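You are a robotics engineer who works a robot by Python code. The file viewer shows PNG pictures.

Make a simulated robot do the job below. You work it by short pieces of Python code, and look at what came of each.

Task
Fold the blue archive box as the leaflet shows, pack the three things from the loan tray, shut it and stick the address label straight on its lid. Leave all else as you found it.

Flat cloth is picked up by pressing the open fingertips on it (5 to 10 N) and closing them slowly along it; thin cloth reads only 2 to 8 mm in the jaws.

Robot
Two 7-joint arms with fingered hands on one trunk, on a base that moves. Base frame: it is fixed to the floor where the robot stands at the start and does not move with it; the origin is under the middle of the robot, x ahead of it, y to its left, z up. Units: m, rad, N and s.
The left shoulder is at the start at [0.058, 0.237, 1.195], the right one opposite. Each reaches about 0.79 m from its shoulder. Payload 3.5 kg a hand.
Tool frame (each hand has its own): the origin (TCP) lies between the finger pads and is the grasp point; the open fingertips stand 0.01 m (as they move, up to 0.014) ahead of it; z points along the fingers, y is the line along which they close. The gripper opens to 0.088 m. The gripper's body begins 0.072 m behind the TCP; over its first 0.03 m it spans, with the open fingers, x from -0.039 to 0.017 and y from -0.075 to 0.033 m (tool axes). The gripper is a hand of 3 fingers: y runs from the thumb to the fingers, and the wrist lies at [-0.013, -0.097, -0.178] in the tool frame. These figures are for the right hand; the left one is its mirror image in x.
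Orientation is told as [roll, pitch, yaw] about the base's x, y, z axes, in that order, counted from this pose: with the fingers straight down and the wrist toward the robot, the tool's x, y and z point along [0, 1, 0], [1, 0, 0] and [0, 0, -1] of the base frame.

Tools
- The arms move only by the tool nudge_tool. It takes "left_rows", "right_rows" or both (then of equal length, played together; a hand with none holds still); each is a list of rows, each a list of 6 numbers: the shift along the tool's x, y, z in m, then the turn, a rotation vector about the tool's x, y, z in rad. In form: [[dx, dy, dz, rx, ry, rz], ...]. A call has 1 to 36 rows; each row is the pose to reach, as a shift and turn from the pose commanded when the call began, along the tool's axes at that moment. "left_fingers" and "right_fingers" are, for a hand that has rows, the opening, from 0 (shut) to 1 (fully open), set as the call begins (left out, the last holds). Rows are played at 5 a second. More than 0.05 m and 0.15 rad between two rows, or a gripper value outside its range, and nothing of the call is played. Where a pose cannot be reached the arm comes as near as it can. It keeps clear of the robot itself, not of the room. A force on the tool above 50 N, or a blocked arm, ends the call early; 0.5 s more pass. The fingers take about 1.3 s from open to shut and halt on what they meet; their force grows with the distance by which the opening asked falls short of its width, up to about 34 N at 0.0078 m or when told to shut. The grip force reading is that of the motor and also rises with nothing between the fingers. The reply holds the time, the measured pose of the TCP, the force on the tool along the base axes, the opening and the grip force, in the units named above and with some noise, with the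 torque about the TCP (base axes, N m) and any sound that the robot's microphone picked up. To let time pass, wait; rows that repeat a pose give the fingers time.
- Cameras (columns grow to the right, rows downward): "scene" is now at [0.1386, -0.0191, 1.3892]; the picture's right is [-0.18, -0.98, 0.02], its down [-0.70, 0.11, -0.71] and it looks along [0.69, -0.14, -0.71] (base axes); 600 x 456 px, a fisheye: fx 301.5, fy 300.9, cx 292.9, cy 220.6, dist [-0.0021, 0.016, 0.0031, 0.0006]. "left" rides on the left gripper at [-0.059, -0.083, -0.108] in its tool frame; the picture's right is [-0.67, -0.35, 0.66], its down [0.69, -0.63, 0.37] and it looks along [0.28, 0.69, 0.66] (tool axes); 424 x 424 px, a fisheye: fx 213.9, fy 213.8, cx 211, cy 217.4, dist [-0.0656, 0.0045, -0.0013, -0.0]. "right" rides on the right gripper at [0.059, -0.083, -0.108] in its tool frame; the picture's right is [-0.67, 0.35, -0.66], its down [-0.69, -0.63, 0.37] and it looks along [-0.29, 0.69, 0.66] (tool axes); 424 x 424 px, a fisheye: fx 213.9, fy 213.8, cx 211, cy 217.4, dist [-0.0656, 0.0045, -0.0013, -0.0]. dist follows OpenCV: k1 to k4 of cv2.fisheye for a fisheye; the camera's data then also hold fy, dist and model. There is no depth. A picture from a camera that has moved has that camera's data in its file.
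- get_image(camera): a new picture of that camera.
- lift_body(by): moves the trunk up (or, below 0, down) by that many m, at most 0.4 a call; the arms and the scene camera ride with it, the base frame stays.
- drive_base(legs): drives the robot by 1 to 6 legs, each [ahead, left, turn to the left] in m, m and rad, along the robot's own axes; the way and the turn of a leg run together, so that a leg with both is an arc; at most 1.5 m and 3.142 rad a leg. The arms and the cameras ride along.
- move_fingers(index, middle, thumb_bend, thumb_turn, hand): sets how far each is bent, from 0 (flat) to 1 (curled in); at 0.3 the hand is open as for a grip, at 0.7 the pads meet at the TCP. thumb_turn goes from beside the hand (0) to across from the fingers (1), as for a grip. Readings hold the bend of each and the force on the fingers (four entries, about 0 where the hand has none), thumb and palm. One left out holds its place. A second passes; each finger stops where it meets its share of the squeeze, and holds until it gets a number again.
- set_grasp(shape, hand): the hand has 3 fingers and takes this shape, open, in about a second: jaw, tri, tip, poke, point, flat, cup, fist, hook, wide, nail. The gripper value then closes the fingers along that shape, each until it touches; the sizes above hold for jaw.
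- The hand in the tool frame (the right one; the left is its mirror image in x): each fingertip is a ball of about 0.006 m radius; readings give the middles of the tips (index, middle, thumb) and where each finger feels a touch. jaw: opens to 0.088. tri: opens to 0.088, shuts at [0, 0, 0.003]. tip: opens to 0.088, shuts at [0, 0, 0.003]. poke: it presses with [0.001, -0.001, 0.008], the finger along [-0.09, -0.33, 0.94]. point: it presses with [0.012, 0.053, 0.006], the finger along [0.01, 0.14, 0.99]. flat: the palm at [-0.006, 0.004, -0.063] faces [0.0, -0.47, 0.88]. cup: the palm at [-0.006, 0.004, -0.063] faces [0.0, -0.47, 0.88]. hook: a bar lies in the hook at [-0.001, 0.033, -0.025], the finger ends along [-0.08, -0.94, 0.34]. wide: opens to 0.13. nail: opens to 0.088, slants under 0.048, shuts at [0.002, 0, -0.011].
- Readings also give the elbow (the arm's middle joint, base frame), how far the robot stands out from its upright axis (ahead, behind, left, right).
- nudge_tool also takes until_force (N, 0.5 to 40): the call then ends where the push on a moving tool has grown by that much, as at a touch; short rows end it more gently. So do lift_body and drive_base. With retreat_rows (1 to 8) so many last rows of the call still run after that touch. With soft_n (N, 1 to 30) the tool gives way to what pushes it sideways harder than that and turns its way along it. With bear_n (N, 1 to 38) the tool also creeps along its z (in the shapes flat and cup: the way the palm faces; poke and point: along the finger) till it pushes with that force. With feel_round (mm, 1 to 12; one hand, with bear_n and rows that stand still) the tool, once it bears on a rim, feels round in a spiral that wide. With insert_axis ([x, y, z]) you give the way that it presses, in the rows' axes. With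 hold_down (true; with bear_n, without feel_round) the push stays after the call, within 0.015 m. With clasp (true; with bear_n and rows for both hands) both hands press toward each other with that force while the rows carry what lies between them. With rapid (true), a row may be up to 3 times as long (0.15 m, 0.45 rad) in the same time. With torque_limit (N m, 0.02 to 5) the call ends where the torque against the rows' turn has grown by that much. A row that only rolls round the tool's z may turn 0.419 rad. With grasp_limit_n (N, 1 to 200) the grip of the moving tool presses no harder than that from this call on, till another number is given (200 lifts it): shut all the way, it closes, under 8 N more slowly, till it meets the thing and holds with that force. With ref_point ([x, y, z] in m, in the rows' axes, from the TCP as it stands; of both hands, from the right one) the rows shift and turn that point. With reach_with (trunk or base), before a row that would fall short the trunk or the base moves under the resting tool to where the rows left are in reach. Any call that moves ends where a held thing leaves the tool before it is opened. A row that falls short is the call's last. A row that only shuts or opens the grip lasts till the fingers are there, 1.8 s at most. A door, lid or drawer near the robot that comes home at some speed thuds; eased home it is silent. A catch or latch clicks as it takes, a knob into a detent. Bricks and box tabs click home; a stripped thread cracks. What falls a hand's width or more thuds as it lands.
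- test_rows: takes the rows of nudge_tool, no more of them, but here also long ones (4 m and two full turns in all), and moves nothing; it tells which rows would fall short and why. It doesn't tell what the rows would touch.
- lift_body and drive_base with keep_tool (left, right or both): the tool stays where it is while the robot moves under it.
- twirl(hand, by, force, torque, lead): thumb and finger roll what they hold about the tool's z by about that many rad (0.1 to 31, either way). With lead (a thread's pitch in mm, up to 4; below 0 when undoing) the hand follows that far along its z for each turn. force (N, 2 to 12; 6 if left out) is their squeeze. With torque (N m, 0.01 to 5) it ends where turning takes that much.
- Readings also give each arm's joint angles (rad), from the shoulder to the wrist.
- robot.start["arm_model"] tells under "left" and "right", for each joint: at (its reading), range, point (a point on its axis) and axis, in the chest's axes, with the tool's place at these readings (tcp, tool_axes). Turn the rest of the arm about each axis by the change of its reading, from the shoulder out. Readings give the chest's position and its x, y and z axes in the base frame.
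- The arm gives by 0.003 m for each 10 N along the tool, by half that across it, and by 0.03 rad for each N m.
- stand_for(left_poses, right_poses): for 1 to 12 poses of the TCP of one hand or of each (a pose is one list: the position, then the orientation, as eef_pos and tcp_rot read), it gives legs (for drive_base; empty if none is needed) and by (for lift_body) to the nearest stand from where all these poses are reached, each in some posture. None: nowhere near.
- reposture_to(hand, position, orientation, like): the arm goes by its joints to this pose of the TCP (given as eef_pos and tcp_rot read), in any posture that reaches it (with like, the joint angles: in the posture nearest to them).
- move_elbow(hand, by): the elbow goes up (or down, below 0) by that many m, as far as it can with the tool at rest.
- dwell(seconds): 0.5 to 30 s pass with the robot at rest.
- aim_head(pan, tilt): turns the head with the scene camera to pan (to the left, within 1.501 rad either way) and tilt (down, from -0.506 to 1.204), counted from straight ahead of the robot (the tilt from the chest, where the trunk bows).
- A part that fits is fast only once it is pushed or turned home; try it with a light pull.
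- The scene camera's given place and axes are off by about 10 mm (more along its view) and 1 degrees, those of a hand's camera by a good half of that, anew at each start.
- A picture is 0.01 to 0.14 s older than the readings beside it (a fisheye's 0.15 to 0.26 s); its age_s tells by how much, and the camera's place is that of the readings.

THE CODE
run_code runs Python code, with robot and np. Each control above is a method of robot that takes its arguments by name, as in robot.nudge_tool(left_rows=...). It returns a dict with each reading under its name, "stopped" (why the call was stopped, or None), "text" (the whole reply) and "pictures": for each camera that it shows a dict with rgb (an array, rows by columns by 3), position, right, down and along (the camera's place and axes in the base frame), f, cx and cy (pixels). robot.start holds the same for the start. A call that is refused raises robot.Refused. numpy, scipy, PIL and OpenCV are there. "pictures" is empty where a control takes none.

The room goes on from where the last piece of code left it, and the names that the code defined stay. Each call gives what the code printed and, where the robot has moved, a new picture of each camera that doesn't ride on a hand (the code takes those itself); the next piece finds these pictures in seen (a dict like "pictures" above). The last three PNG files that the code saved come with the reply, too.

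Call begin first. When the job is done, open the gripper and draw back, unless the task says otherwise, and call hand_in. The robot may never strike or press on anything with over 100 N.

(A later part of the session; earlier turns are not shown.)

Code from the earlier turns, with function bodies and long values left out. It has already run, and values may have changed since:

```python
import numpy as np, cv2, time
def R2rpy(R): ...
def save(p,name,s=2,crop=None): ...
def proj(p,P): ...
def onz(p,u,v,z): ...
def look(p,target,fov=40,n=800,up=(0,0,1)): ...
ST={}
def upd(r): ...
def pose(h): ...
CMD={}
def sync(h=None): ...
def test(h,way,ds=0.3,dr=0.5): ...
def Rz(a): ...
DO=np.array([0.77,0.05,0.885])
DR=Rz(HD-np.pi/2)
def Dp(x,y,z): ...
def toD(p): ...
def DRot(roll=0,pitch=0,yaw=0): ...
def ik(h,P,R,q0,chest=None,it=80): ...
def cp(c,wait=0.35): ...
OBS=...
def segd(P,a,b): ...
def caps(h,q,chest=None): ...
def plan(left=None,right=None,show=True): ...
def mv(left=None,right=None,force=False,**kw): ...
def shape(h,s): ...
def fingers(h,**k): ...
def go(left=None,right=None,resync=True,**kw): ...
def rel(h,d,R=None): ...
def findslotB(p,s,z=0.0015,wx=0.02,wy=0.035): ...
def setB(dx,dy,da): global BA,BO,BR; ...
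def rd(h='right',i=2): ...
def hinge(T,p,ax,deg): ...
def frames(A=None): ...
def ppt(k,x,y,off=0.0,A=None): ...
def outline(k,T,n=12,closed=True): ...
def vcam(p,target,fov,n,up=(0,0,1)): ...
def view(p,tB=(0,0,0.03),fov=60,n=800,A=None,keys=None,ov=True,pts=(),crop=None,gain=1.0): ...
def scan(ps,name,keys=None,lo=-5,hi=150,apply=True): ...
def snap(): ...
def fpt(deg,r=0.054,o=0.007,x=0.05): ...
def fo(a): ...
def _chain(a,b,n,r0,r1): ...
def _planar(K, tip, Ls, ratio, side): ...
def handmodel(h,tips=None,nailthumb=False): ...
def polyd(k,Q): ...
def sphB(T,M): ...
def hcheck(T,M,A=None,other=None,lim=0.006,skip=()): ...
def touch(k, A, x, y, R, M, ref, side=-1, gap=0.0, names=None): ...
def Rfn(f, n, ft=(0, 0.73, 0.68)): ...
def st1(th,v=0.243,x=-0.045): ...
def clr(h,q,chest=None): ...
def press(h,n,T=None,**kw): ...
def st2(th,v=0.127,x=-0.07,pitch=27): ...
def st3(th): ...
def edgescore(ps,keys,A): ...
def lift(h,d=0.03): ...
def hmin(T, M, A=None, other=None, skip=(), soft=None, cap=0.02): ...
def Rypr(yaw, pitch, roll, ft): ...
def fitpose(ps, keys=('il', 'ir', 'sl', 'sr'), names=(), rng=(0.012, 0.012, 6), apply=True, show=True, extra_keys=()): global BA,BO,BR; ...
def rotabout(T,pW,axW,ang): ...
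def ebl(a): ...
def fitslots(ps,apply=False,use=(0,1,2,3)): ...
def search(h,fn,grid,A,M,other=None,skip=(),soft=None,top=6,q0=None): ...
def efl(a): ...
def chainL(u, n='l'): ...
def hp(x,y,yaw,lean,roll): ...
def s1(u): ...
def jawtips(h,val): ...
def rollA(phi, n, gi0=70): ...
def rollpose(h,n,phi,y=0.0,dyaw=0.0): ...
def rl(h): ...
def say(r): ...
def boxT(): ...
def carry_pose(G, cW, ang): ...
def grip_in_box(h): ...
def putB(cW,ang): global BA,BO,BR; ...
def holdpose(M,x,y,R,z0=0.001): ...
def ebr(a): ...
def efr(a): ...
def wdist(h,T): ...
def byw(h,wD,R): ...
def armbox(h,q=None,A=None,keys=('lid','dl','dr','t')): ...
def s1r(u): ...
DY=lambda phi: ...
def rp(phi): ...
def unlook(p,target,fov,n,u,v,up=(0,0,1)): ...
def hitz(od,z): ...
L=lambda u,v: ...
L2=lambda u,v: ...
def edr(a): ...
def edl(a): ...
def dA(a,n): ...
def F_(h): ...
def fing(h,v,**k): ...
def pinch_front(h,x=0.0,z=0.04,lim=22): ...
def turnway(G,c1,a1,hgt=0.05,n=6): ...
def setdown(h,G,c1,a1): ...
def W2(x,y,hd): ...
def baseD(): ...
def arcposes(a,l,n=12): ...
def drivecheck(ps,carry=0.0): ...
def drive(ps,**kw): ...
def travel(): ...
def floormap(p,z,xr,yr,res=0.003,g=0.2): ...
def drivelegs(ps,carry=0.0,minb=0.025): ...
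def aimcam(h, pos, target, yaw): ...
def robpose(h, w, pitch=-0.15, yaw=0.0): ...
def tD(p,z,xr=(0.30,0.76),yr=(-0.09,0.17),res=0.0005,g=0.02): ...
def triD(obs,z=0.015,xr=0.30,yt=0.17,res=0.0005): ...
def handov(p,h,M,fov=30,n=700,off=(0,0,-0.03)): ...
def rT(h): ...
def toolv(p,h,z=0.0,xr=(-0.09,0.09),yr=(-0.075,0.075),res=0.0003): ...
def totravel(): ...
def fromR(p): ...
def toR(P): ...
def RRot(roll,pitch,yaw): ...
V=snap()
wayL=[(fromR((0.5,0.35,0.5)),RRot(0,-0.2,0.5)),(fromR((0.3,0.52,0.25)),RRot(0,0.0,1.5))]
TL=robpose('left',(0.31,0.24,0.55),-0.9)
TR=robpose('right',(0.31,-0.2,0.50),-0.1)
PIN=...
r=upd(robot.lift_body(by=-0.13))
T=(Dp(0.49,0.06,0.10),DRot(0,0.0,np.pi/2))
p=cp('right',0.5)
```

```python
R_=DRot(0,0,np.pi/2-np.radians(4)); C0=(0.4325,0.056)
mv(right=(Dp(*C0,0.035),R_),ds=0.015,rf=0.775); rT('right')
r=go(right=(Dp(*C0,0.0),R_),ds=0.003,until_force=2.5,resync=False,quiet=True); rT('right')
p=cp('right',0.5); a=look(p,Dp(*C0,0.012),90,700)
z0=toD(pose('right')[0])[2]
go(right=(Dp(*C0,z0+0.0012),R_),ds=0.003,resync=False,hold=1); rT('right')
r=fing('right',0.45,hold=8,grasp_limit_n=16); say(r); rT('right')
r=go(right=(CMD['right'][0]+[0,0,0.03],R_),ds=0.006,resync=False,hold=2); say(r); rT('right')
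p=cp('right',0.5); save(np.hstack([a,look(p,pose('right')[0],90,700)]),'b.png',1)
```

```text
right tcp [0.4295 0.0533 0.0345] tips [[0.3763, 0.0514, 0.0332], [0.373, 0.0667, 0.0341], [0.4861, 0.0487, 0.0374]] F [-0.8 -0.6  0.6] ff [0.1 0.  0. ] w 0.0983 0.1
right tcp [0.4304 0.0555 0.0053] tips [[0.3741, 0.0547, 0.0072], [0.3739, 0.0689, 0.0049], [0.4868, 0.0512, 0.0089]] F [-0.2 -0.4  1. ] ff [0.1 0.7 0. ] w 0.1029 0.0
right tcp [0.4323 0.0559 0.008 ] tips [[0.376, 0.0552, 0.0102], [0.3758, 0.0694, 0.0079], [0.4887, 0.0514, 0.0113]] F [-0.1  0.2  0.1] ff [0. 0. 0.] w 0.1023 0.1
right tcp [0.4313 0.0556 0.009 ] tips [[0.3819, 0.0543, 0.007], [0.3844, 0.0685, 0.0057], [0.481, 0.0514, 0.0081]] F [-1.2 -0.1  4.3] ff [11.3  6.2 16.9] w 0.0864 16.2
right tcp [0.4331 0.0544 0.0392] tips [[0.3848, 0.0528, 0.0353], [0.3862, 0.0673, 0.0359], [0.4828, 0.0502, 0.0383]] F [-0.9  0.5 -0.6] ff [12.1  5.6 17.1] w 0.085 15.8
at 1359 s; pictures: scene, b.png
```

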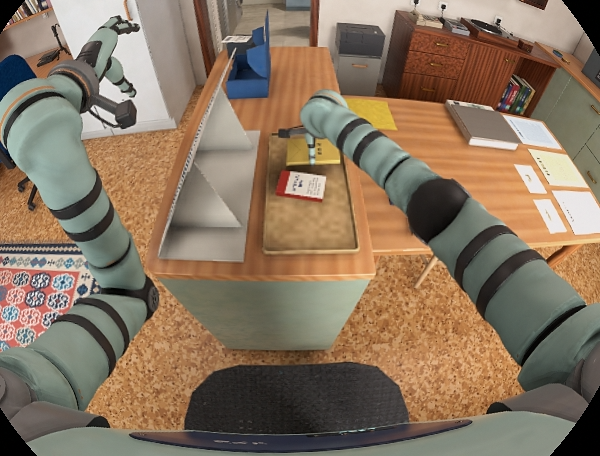

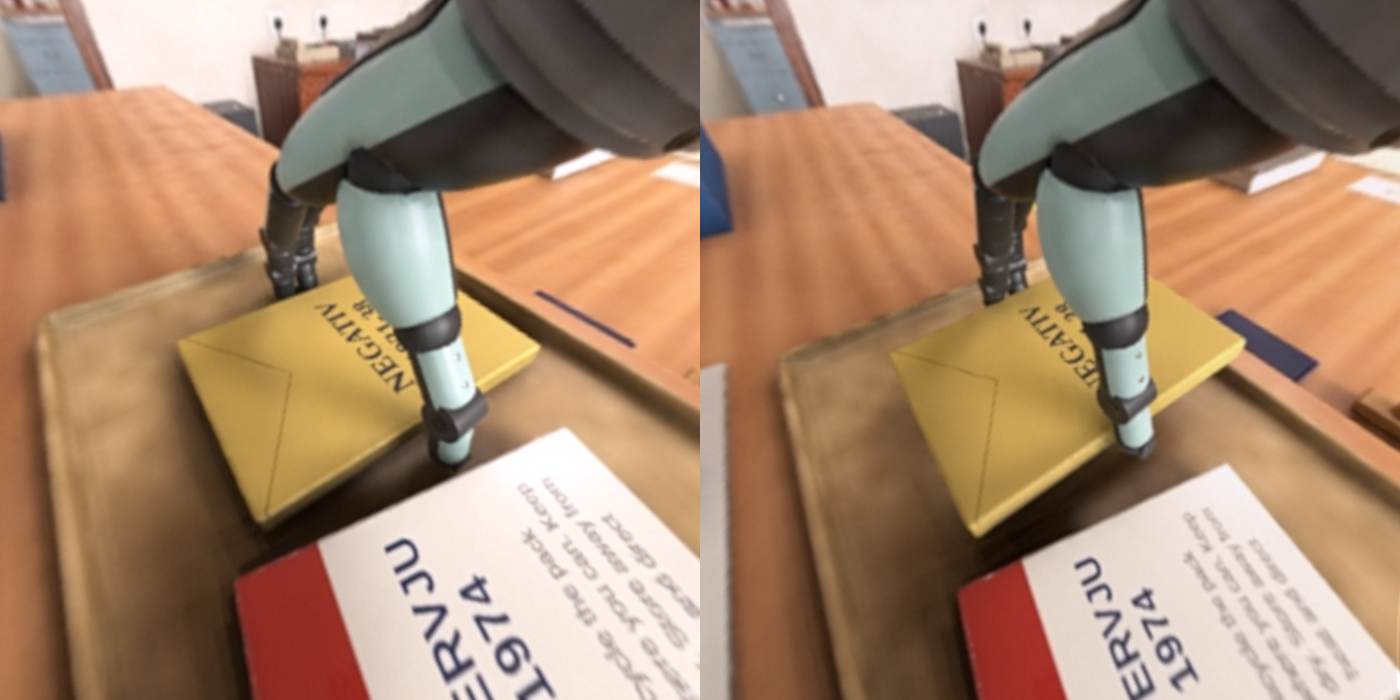

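```python
r=go(right=(CMD['right'][0]+[0,0,0.03],None),ds=0.015,resync=False)
p=cp('scene'); save(tD(p,-0.118,(0.35,0.75),(0.15,0.70),0.0006,0.02),'a.png',1)
print(toD(onz(p,*proj(p,Dp(0.63,0.45,-0.118)),0.767)))
ENV=toolv(cp('right'),'right',-0.004); save(ENV,'b.png',1.5)
```

```text
[ 0.63   0.45  -0.118]
at 1363 s; pictures: scene, a.png, b.png
```

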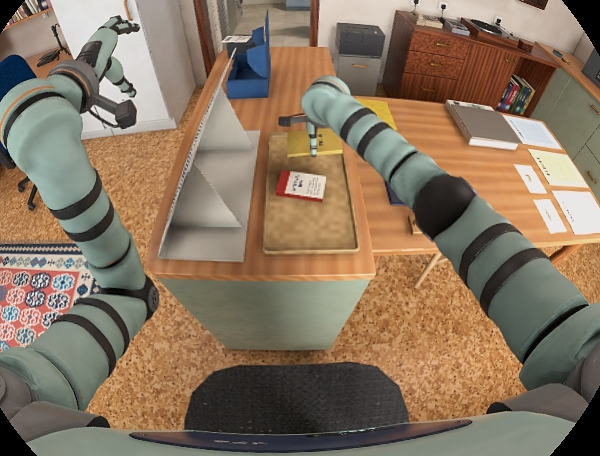

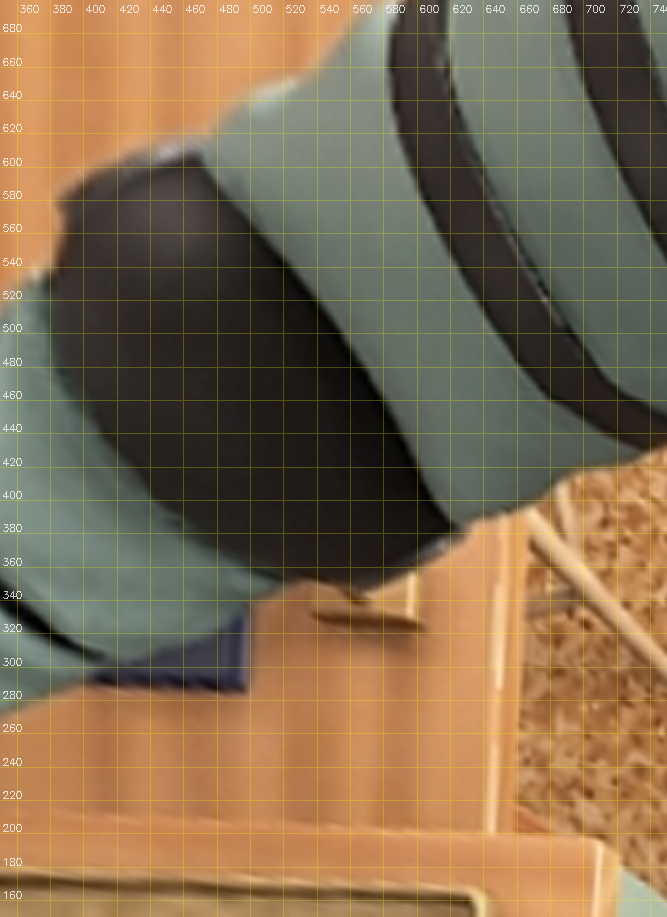

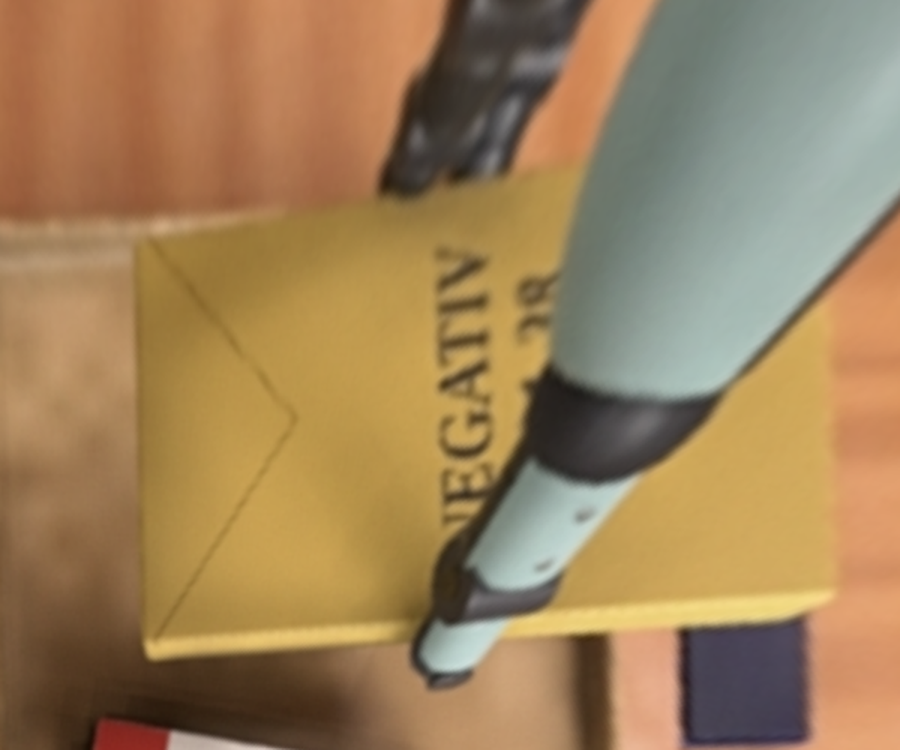

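```python
Rt=DRot(0,0,np.pi-0.035)
wayR=[(Dp(0.48,0.25,0.07),DRot(0,0,np.pi*0.7)),(Dp(0.56,0.48,0.03),Rt),(Dp(0.585,0.49,-0.07),Rt)]
plan(right=wayR); print(test('right',wayR),[wdist('right',w)[0] for w in wayR])
r=mv(right=wayR,resync=False,ds=0.025,dr=0.1); say(r); rT('right')
V=snap(); save(np.hstack([tD(V[2],-0.118,(0.45,0.75),(0.3,0.65),0.0005,0.02),tD(V[0],-0.118,(0.45,0.75),(0.3,0.65),0.0005,0.02)]),'a.png',1); save(toolv(V[2],'right',-0.004),'b.png',1)
```

```text
right {'ik': 0.074, 'leaflet': 0.169, 'holder': 0.64, 'table': 0.106} q [ 0.95  0.72  0.79  0.07  0.87 -1.83 -1.71] elbow [0.84 0.55 0.26]
arm-arm 0.317
right hand would fall short: row 4, 5 (row 4: the arm is stretched; short by 0.106 m and 0.384 rad; the last pose is in reach with the trunk moved by -0.25 m; with reach_with the robot looks for a place from which the rows are in reach)
right fingertips at the last pose, as now bent (base frame): [[1.224, 0.631, 0.812], [1.21, 0.629, 0.812], [1.198, 0.726, 0.814]] [0.541, 0.653, 0.671]
right {'ik': 0.074, 'leaflet': 0.169, 'holder': 0.64, 'table': 0.106} q [ 0.95  0.72  0.79  0.07  0.87 -1.83 -1.71] elbow [0.84 0.55 0.26]
arm-arm 0.317
Traceback (most recent call last):
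  File "code207", line 4, in <module>
    r=mv(right=wayR,resync=False,ds=0.025,dr=0.1); say(r); rT('right')
RuntimeError: plan check failed
at 1365 s; pictures: scene
```

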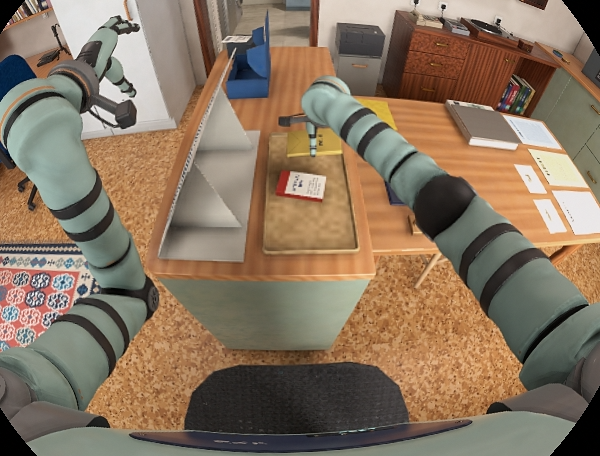

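```python
print(drivecheck([W2(1.11,0.33,np.pi-0.03)],0.05))
r=drive([W2(1.11,0.33,np.pi-0.03)]); rT('right')
wayR=[(Dp(0.54,0.48,0.04),DRot(0,0,np.pi*0.75)),(Dp(0.58,0.50,-0.02),Rt),(Dp(0.585,0.50,-0.075),Rt)]
print(test('right',wayR),[wdist('right',w)[0] for w in wayR])
r=mv(right=wayR,resync=False,ds=0.025,dr=0.1); say(r); rT('right')
V=snap(); save(np.hstack([tD(V[2],-0.118,(0.45,0.75),(0.3,0.65),0.0005,0.02),tD(V[0],-0.118,(0.45,0.75),(0.3,0.65),0.0005,0.02)]),'a.png',1); save(toolv(V[2],'right',-0.004),'b.png',1)
```

```text
[{'leaflet': 0.048, 'holder': 0.608, 'box': 0.286, 'base': 0.041}]
base D [ 1.11   0.332 -3.18 ] None
right tcp [0.4389 0.4141 0.0692] tips [[0.3897, 0.4132, 0.0674], [0.3926, 0.4271, 0.0654], [0.488, 0.409, 0.0674]] F [-0.3 -0.2 -0.4] ff [12.2  6.3 17.9] w 0.0839 16.2
every row is in reach
right fingertips at the last pose, as now bent (base frame): [[1.218, 0.641, 0.807], [1.204, 0.639, 0.806], [1.191, 0.735, 0.808]] [0.498, 0.546, 0.565]
right tcp [ 0.5848  0.5035 -0.076 ] tips [[0.5883, 0.4545, -0.0776], [0.5736, 0.455, -0.0784], [0.586, 0.5518, -0.0779]] F [-0.6 -0.2 -0.8] ff [11.5  6.9 18.3] w 0.0862 16.2
at 1374 s; pictures: scene, a.png, b.png
```

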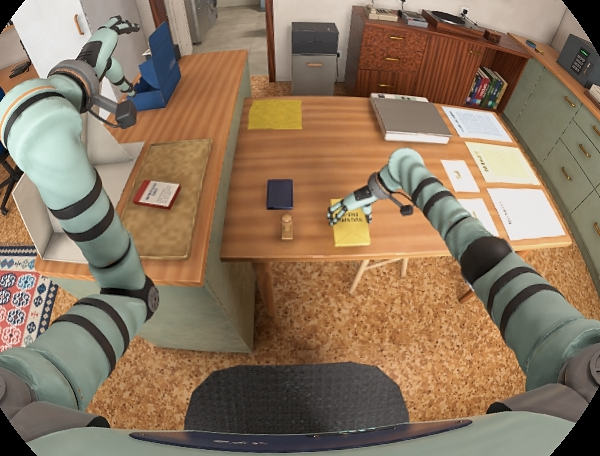

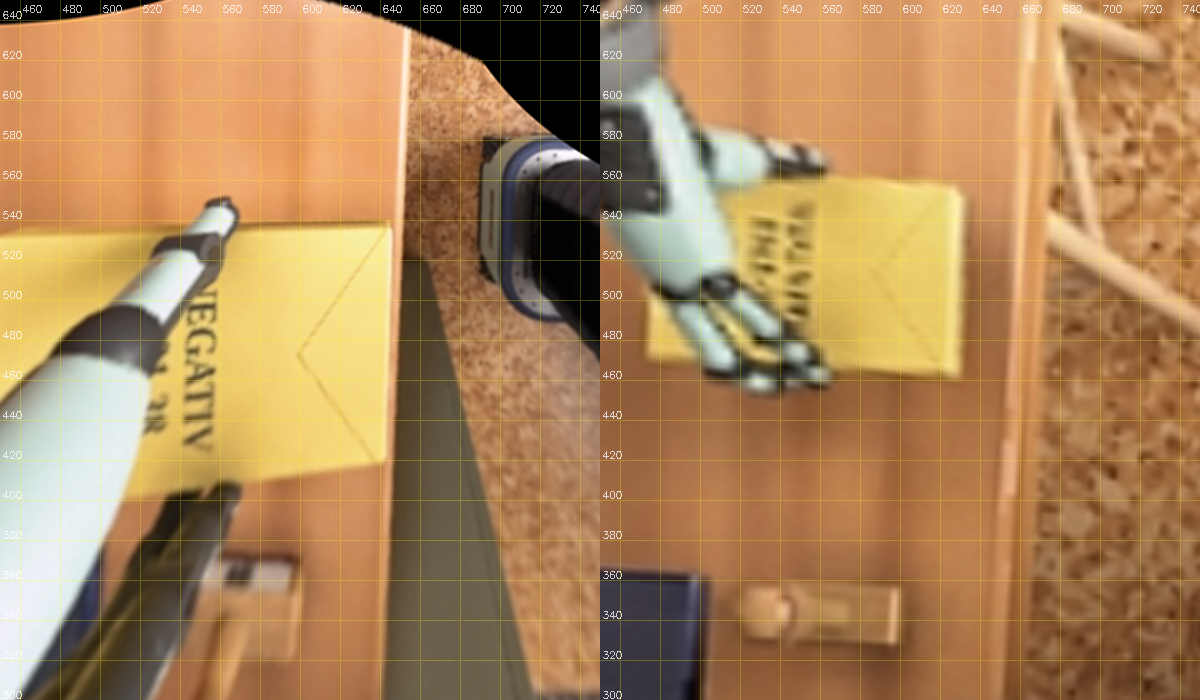

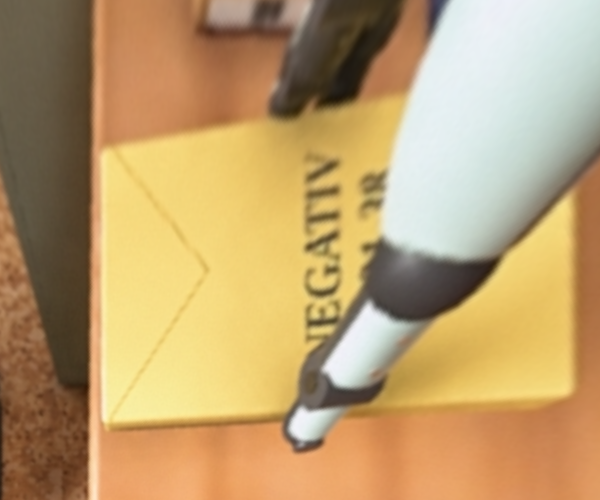

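```python
mv(right=(Dp(0.624,0.50,-0.092),Rt),resync=False,ds=0.015)
r=go(right=(Dp(0.624,0.50,-0.125),Rt),resync=False,ds=0.003,until_force=3,quiet=True); rT('right')
p=cp('right'); save(toolv(p,'right',-0.004),'a.png',1)
```

```text
right tcp [ 0.6218  0.5023 -0.1226] tips [[0.6259, 0.4525, -0.1245], [0.6111, 0.4544, -0.1252], [0.6231, 0.5506, -0.1246]] F [-0.6 -0.8  0.9] ff [11.7  6.8 17.3] w 0.0846 15.8
at 1381 s; pictures: scene, a.png
```

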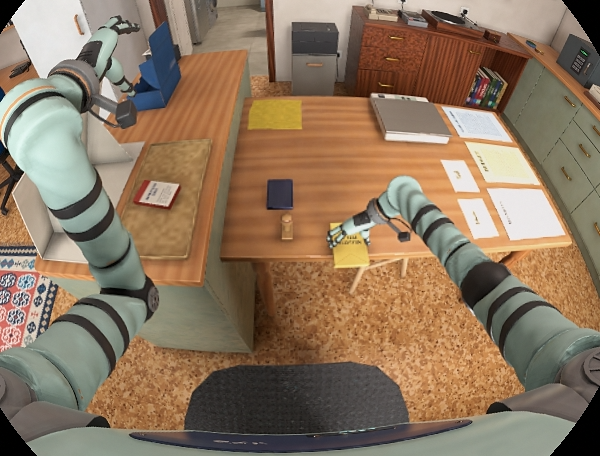

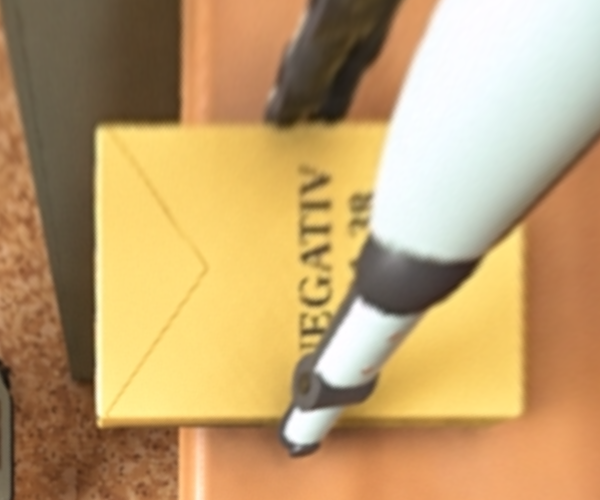

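```python
P,R=CMD['right']
go(right=[(P+[0,0,0.003],R),(P+DR@np.array([0.013,0,0.003]),R)],resync=False,ds=0.004)
r=go(right=(P+DR@np.array([0.013,0,-0.006]),R),resync=False,ds=0.002,until_force=2.5,quiet=True); rT('right')
fing('right',0.8,hold=4); rT('right'); lift('right',0.06)
V=snap(); save(np.hstack([tD(V[2],-0.119,(0.53,0.73),(0.42,0.58),0.0003,0.01),tD(V[0],-0.119,(0.53,0.73),(0.42,0.58),0.0003,0.01)]),'a.png',1)
```

```text
right tcp [ 0.6359  0.5011 -0.1221] tips [[0.6395, 0.4536, -0.1239], [0.6245, 0.4525, -0.1255], [0.6371, 0.5493, -0.124]] F [ 0.1 -0.   1.1] ff [11.7  6.5 16.8] w 0.0844 16.6
right tcp [ 0.6365  0.5018 -0.1208] tips [[0.6394, 0.4434, -0.1189], [0.6254, 0.4446, -0.1188], [0.6384, 0.5603, -0.1168]] F [0.2 0.3 0. ] ff [0.  0.1 0.1] w 0.1036 0.2
at 1390 s; pictures: scene, a.png
```

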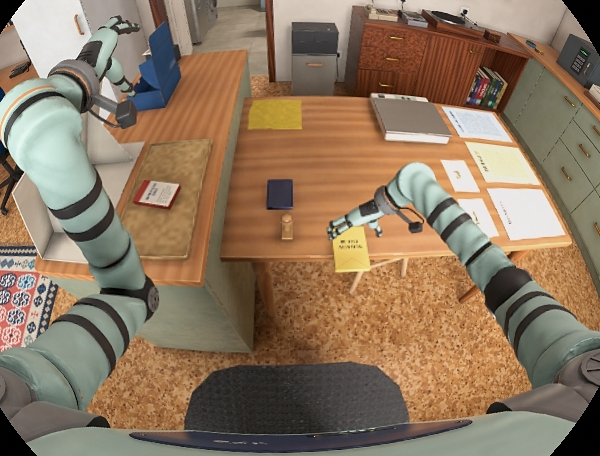

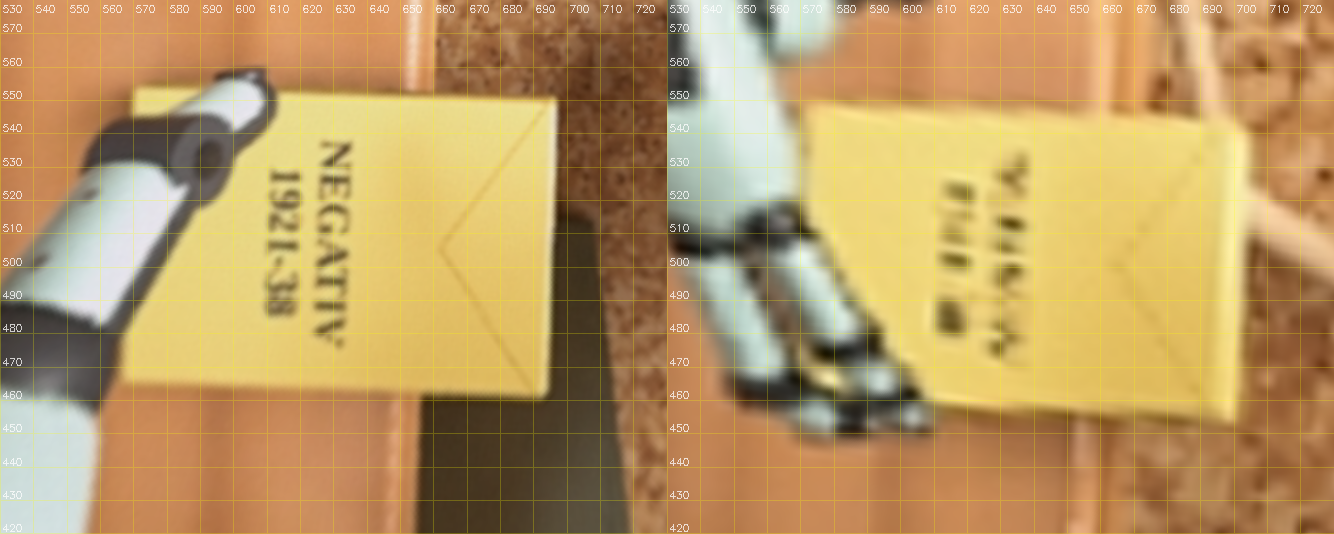

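```python
mv(right=[(Dp(0.70,0.52,0.0),DRot(0,-0.2,np.pi*0.75)),(Dp(0.72,0.52,0.03),DRot(0,-0.6,np.pi/2))])
shape('right','jaw'); r=upd(robot.lift_body(by=-0.09)); say(r); sync(); print(toD(pose('right')[0]),toD(pose('left')[0]),clr('left',ST['left_joint angles']))
Rh=DRot(0,-np.pi/2,np.pi/2-0.035); print((DR.T@Rh).round(2))
wayR=[(Dp(0.735,0.503,-0.10),DRot(0,-1.2,np.pi/2-0.035)),(Dp(0.735,0.501,-0.125),Rh),(Dp(0.678,0.503,-0.125),Rh)]
print(test('right',wayR),[wdist('right',w)[0] for w in wayR]); plan(right=wayR)
```

```text
[ 0.7188  0.5188 -0.0591] [0.5943 0.1243 0.2976] {'leaflet': np.float64(0.22178415172662516), 'holder': np.float64(0.9015966508013828), 'table': np.float64(0.06140576592816026)}
[[-0.03 -0.   -1.  ]
 [-1.   -0.    0.03]
 [-0.    1.    0.  ]]
right hand would fall short: row 3, 4 (row 3: the arm would meet the robot's body; short by 0.026 m and 0.384 rad; another posture of the arm reaches the last pose; with reach_with the robot looks for a place from which the rows are in reach)
right fingertips at the last pose, as now bent (base frame): [[1.291, 0.708, 0.809], [1.287, 0.721, 0.809], [1.291, 0.713, 0.709]] [0.418, 0.515, 0.536]
right {'ik': 0.0, 'leaflet': 0.673, 'holder': 1.123, 'table': -0.02} q [ 0.01 -0.16  0.01  1.1  -0.55  1.48 -0.49] elbow [ 1.06  0.68 -0.03]
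arm-arm 0.328
at 1397 s; pictures: scene
```

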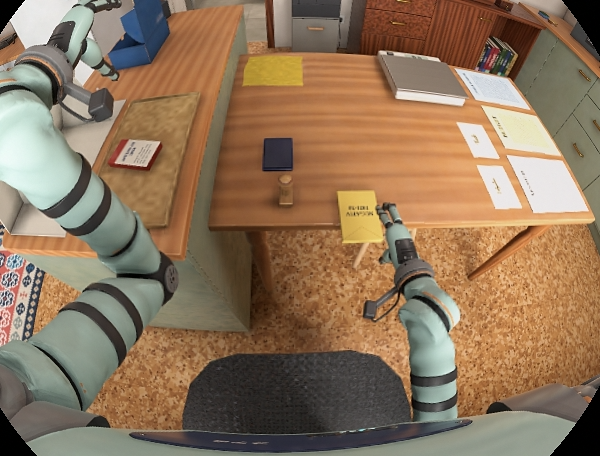

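```python
src='''
def clr(h,q,chest=None):
    cs=caps(h,q,chest); out={}
    for k,P in OBS.items(): out[k]=min(segd(P,a,b).min()-r for a,b,r in cs)
    m=9
    for a,b,r in cs[1:]:
        P=(a+np.linspace(0,1,8)[:,None]*(b-a)-DO)@DR; P=P@Rz(-0.035)
        for lo,hi in (((-0.345,-0.295,-1),(0.755,0.2,-0.004)),((-0.065,0.2,-0.22),(0.645,1.5,-0.128))):
            m=min(m,np.linalg.norm(np.maximum(np.maximum(np.array(lo)-P,P-np.array(hi)),0),axis=1).min()-r)
    out['table']=m
    return out
'''
open('h31.py','w').write(src); exec(src)
drive([W2(1.23,0.33,np.pi-0.03)])
wayR=[(Dp(0.76,0.503,-0.09),DRot(0,-1.1,np.pi/2-0.035)),(Dp(0.735,0.501,-0.125),Rh),(Dp(0.678,0.503,-0.125),Rh)]
print(test('right',wayR),[wdist('right',w)[0] for w in wayR]); plan(right=wayR)
```

```text
base D [ 1.231  0.335 -3.167] None
right hand would fall short: row 3, 4 (row 3: joint 7 at its end (1 is at the shoulder); short by 0.007 m and 0.07 rad; another posture of the arm reaches the last pose; with reach_with the robot looks for a place from which the rows are in reach)
right fingertips at the last pose, as now bent (base frame): [[1.292, 0.708, 0.809], [1.288, 0.721, 0.809], [1.292, 0.713, 0.709]] [0.429, 0.562, 0.592]
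right {'ik': 0.0, 'leaflet': 0.695, 'holder': 1.123, 'table': 0.066} q [ 0.51 -0.1   0.18  0.52 -0.56  1.63 -0.59] elbow [ 1.03  0.69 -0.01]
arm-arm 0.325
at 1401 s; pictures: scene
```

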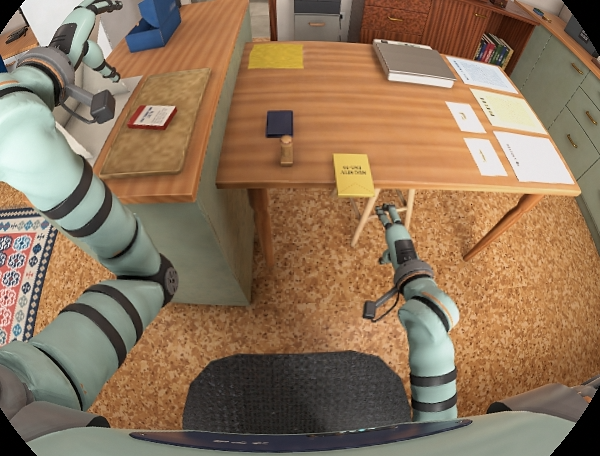

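```python
r=upd(robot.lift_body(by=-0.05)); say(r); sync(); print(toD(pose('right')[0]),ST['right_joint angles'],clr('left',ST['left_joint angles']),toD(pose('left')[0]))
T=(Dp(0.79,0.50,-0.12),Rh); q,e=ik('right',T[0],T[1],[0.3,0.3,0.0,1.0,-0.3,1.5,-0.3]); print(q,e)
def reposture(h,T,like=None):
    k={} if like is None else {'like':[float(x) for x in like]}
    r=upd(robot.reposture_to(hand=h,position=[float(x) for x in T[0]],orientation=[float(x) for x in R2rpy(T[1])],**k)); say(r); sync(h); print(ST[h+'_joint angles'],np.linalg.norm(pose(h)[0]-T[0]).round(4)); return r
reposture('right',T,q)
wayR=[(Dp(0.735,0.501,-0.125),Rh),(Dp(0.678,0.503,-0.125),Rh)]
print(test('right',wayR),[wdist('right',w)[0] for w in wayR]); plan(right=wayR)
```

```text
[ 0.838   0.5125 -0.1077] [-0.356, -0.061, -0.255, 2.379, 0.021, -0.7, 0.188] {'leaflet': np.float64(0.2135402654393701), 'holder': np.float64(0.9979902769706497), 'table': np.float64(0.1437808867513251)} [0.7145 0.1137 0.2455]
[-0.0828 -0.0797 -0.1505  1.4841 -0.3014  1.1866 -0.4873] 6.311042326123202e-05
code213:6: UserWarning: Gimbal lock detected. Setting third angle to zero since it is not possible to uniquely determine all angles.
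  reposture('right',T,q)
Traceback (most recent call last):
  File "code213", line 6, in <module>
    reposture('right',T,q)
    ~~~~~~~~~^^^^^^^^^^^^^
  File "code213", line 5, in reposture
    r=upd(robot.reposture_to(hand=h,position=[float(x) for x in T[0]],orientation=[float(x) for x in R2rpy(T[1])],**k)); say(r); sync(h); print(ST[h+'_joint angles'],np.linalg.norm(pose(h)[0]-T[0]).round(4)); return r
          ~~~~~~~~~~~~~~~~~~^^^^^^^^^^^^^^^^^^^^^^^^^^^^^^^^^^^^^^^^^^^^^^^^^^^^^^^^^^^^^^^^^^^^^^^^^^^^^^^^^^^^^^^^^^
Refused: it found no way there; nothing moved
at 1404 s; pictures: scene
```

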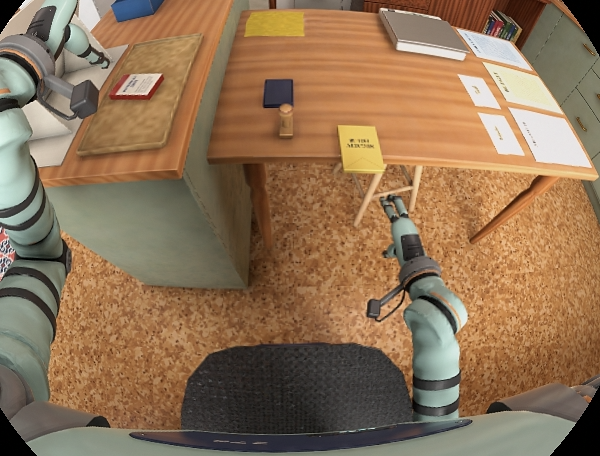

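```python
import warnings; warnings.filterwarnings('ignore')
for nm,w in dict(a=[(Dp(0.78,0.52,-0.11),DRot(0,-0.9,np.pi/2-0.035)),(Dp(0.74,0.505,-0.12),Rh)],
                 b=[(Dp(0.76,0.56,-0.11),DRot(0,-0.6,np.pi/2-0.035)),(Dp(0.74,0.56,-0.12),Rh),(Dp(0.74,0.505,-0.12),Rh)],
                 c=[(Dp(0.76,0.50,-0.11),DRot(0,-0.6,np.pi/2-0.035)),(Dp(0.74,0.50,-0.12),Rh)],
                 d=[(Dp(0.76,0.60,-0.11),DRot(0,-0.6,np.pi/2+0.3)),(Dp(0.74,0.58,-0.12),DRot(0,-np.pi/2,np.pi/2+0.3)),(Dp(0.74,0.505,-0.12),Rh)]).items():
    print(nm,test('right',w+[(Dp(0.678,0.503,-0.125),Rh)],0.05,0.15))
```

```text
a every row is in reach
right fingertips at the last pose, as now bent (base frame): [[1.289, 0.708, 0.807], [1.285, 0.721, 0.807], [1.289, 0.713, 0.707]]
b every row is in reach
right fingertips at the last pose, as now bent (base frame): [[1.289, 0.708, 0.807], [1.285, 0.721, 0.807], [1.289, 0.713, 0.707]]
c every row is in reach
right fingertips at the last pose, as now bent (base frame): [[1.289, 0.708, 0.807], [1.285, 0.721, 0.807], [1.289, 0.713, 0.707]]
d every row is in reach
right fingertips at the last pose, as now bent (base frame): [[1.289, 0.708, 0.807], [1.285, 0.721, 0.807], [1.289, 0.713, 0.707]]
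at 1407 s; pictures: scene
```

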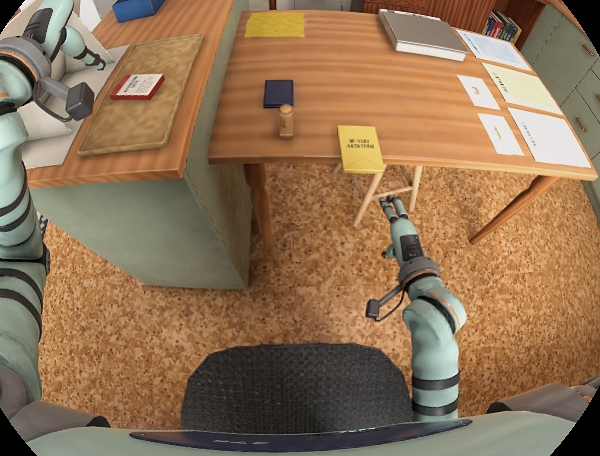

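```python
r=go(right=[(Dp(0.78,0.52,-0.11),DRot(0,-0.9,np.pi/2-0.035)),(Dp(0.735,0.501,-0.125),Rh)],rf=0.5,ds=0.03,dr=0.1); say(r); rT('right'); print(ST['right_joint angles'],clr('left',ST['left_joint angles']))
p=cp('right',0.5)
im=look(p,Dp(0.69,0.503,-0.125),80,800).copy(); pr=vcam(p,Dp(0.69,0.503,-0.125),80,800)
for z in (-0.131,-0.119):
    Q=[Dp(x,y,z) for x,y in ((0.571,0.550),(0.697,0.546),(0.694,0.457),(0.568,0.461))]; cv2.polylines(im,[np.round(pr(np.array(Q))).astype(np.int32)],True,(255,0,0),1)
save(im,'a.png',1)
```

```text
right tcp [ 0.7326  0.5013 -0.1294] tips [[0.7302, 0.4964, -0.102], [0.7301, 0.5105, -0.1017], [0.7292, 0.501, -0.1575]] F [-0.4 -0.1 -0.3] ff [0.  0.  0.1] w 0.0434 0.0
[0.311, 0.389, -0.794, 1.326, -1.717, -1.539, 2.894] {'leaflet': np.float64(0.21461231849265583), 'holder': np.float64(0.9977687974200999), 'table': np.float64(0.14567162319462507)}
at 1413 s; pictures: scene, a.png
```

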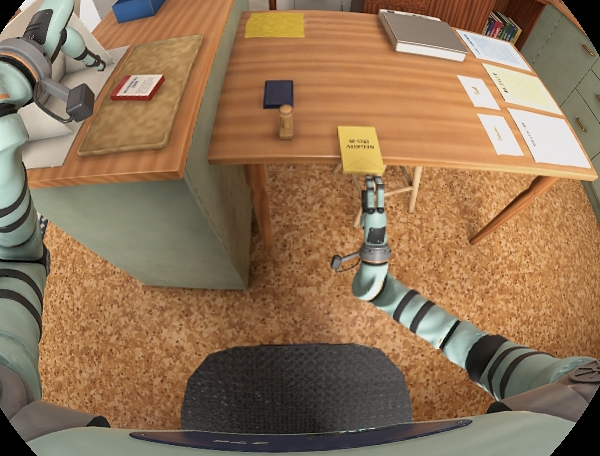

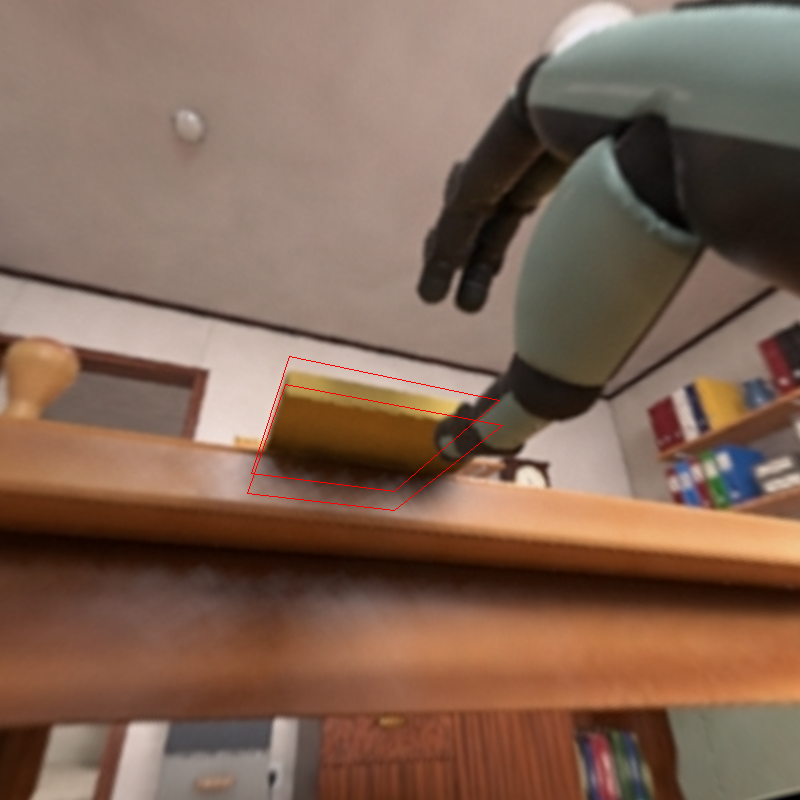

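```python
T=(Dp(0.679,0.503,-0.126),Rh); print(test('right',T))
r=go(right=T,ds=0.008,until_force=3,resync=False,hold=1); say(r); rT('right')
r=fing('right',0.0,hold=8,grasp_limit_n=30); say(r); rT('right')
p=cp('right',0.5); save(look(p,Dp(0.68,0.503,-0.125),80,800),'a.png',1)
```

```text
every row is in reach
right fingertips at the last pose, as now bent (base frame): [[1.289, 0.708, 0.784], [1.286, 0.721, 0.784], [1.288, 0.713, 0.728]]
right tcp [ 0.6781  0.5035 -0.128 ] tips [[0.6757, 0.4985, -0.1006], [0.6755, 0.5125, -0.1003], [0.6746, 0.5032, -0.1561]] F [-0.2 -0.7 -0.1] ff [0. 0. 0.] w 0.0434 0.0
right tcp [ 0.6779  0.5031 -0.1278] tips [[0.6753, 0.4981, -0.1196], [0.6756, 0.5079, -0.1196], [0.6763, 0.5022, -0.1364]] F [0.6 0.4 1.4] ff [20.  12.7 29.4] w 0.0042 29.8
at 1422 s; pictures: scene, a.png
```

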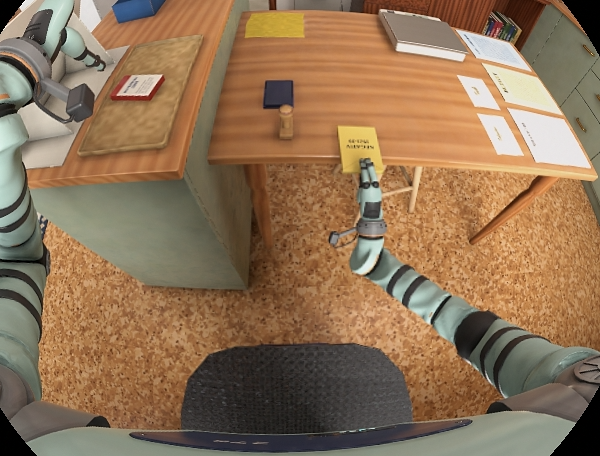

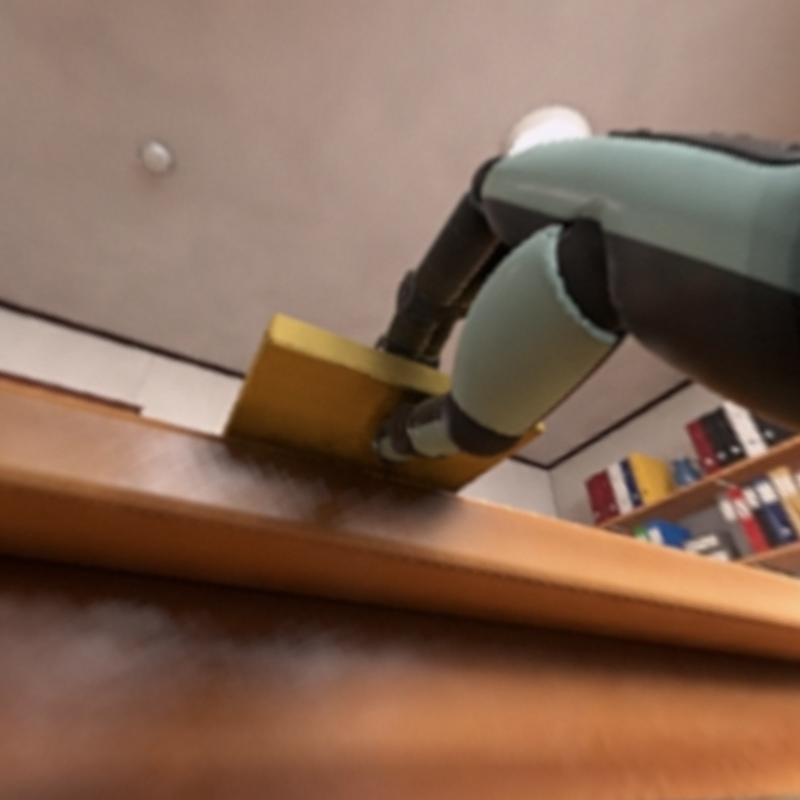

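```python
r=go(right=[(Dp(0.679,0.503,-0.09),Rh),(Dp(0.66,0.503,-0.06),DRot(0,-1.3,np.pi/2-0.035))],ds=0.012,dr=0.08,resync=False); say(r); rT('right'); print(ST['right_joint angles'])
def slabov(p,h,S,fov=100,n=700,dims=(0.089,0.127,0.008)):
    # S: (centre, R) of the slab in the tool frame; slab axes: x width, z length, y thickness
    P,R=pose(h); tg=P+R@np.array([0,0,0.04]); up=-R[:,2]; im=look(p,tg,fov,n,up).copy(); pr=vcam(p,tg,fov,n,up); w,l,t=dims
    for y in (-t/2,t/2):
        Q=np.array([(-w/2,y,-l/2),(w/2,y,-l/2),(w/2,y,l/2),(-w/2,y,l/2)])@S[1].T+S[0]
        cv2.polylines(im,[np.round(pr(Q@R.T+P)).astype(np.int32)],True,(255,0,0) if y<0 else (0,0,255),1)
    return im
S0=(np.array([0,0,0.0455]),np.eye(3))
p=cp('right',0.5); a=slabov(p,'right',S0)
upd(robot.dwell(seconds=20)); rT('right'); p=cp('right',0); b=slabov(p,'right',S0); save(np.hstack([a,b]),'a.png',1)
```

```text
right tcp [ 0.6563  0.5038 -0.0629] tips [[0.6516, 0.4988, -0.0557], [0.6521, 0.5152, -0.0562], [0.6572, 0.5028, -0.0716]] F [ 0.2  0.  -0.1] ff [20.   8.7 29.4] w 0.0036 30.2
[0.403, 0.496, -0.686, 1.674, -1.361, -1.023, 2.278]
right tcp [ 0.6564  0.5038 -0.063 ] tips [[0.6517, 0.4988, -0.0558], [0.6514, 0.5114, -0.0558], [0.6568, 0.5043, -0.0725]] F [ 0.2 -0.8 -0.8] ff [17.7 10.6 28.9] w 0.0043 29.9
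at 1447 s; pictures: scene, a.png
```

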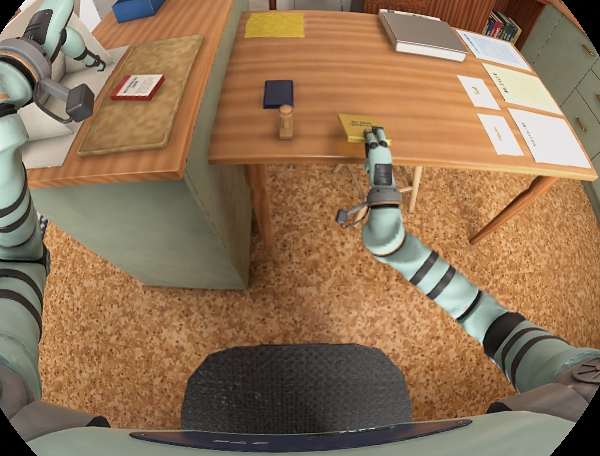

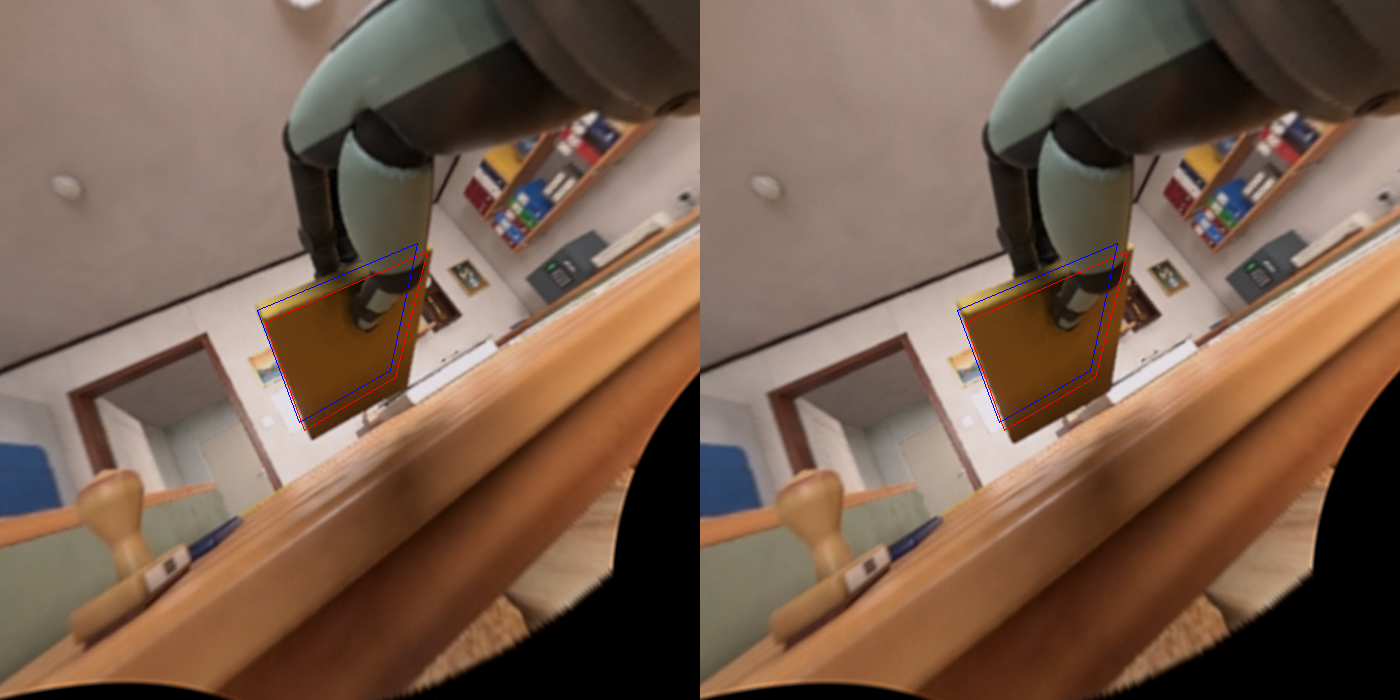

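```python
Rp=DRot(0,-1.0,np.pi/2-0.035)
r=go(right=(Dp(0.63,0.503,-0.035),Rp),ds=0.012,dr=0.06,resync=False,grasp_limit_n=200); rT('right')
def Fm(h,T=1.0):
    r=upd(robot.dwell(seconds=T)); return np.array(ST[h+'_ft_force'])
F0=Fm('right',2); print(DR.T@F0)
for i in range(14):
    r=go(right=(CMD['right'][0]+[0,0,-0.003],None),resync=False,ds=0.003); F=Fm('right',0.6)-F0
    print(i,toD(pose('right')[0]).round(4),(pose('right')[1].T@F).round(2),np.array(ST['right_finger forces'])[[0,1,4]],ST['right_width'],[round(t[2],4) for t in ST['right_fingertips']])
    if np.linalg.norm(F)>5: break
p=cp('right',0); save(slabov(p,'right',S0),'a.png',1)
```

```text
right tcp [ 0.6256  0.504  -0.038 ] tips [[0.6187, 0.4979, -0.0338], [0.619, 0.5139, -0.033], [0.6293, 0.5037, -0.0475]] F [ 0.3  0.2 -1.4] ff [20.3 10.5 31.5] w 0.0031 33.5
[-0.1585  0.5612 -1.7   ]
0 [ 0.6255  0.5047 -0.04  ] [0.61 0.16 0.43] [20.4 10.5 31.5] 0.0031 [0.0033, 0.0031, 0.002]
1 [ 0.6267  0.5046 -0.0435] [ 1.14  0.31 -0.25] [20.3 10.5 31.3] 0.0031 [0.0033, 0.0031, 0.002]
2 [ 0.6277  0.5032 -0.0461] [ 1.11  1.14 -0.07] [20.4 11.1 32.2] 0.0032 [0.0027, 0.0031, 0.0019]
3 [ 0.6276  0.5032 -0.0487] [ 1.19  1.47 -1.23] [20.4 11.2 32.1] 0.0032 [0.0027, 0.0031, 0.0019]
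4 [ 0.6289  0.5044 -0.0512] [ 0.7   0.4  -0.68] [20.5 11.1 32.1] 0.0032 [0.0027, 0.0031, 0.0019]
5 [ 0.6267  0.505  -0.0543] [ 1.41  0.82 -0.39] [20.9  9.8 31.3] 0.0027 [0.0027, 0.0038, 0.0024]
6 [ 0.6273  0.5041 -0.0574] [ 0.41  1.   -0.65] [20.8 10.2 31.6] 0.0027 [0.0027, 0.0038, 0.0024]
7 [ 0.6279  0.5041 -0.0609] [ 0.7   0.4  -0.67] [21.4 10.5 32.6] 0.003 [0.0027, 0.0038, 0.0024]
8 [ 0.6273  0.5034 -0.0637] [ 0.56  1.3  -0.56] [21.3 11.1 32.7] 0.003 [0.0027, 0.0038, 0.0024]
9 [ 0.6276  0.5034 -0.0672] [ 0.61  0.65 -1.95] [22.  11.1 33.2] 0.003 [0.0027, 0.0038, 0.0024]
10 [ 0.6272  0.5032 -0.0717] [-0.16  2.57 -2.29] [22.3 11.3 33.3] 0.003 [0.0031, 0.0038, 0.0018]
11 [ 0.6269  0.5042 -0.073 ] [ 0.26  1.25 -1.58] [22.9 11.2 33.6] 0.003 [0.0031, 0.0038, 0.0018]
12 [ 0.6261  0.503  -0.0748] [ 0.9   2.5  -1.47] [22.  11.6 33.2] 0.0028 [0.0031, 0.0032, 0.0026]
13 [ 0.6266  0.5029 -0.078 ] [ 1.98  2.94 -3.02] [22.4 13.2 34.3] 0.0023 [0.0016, 0.0033, 0.0022]
at 1469 s; pictures: scene, a.png
```

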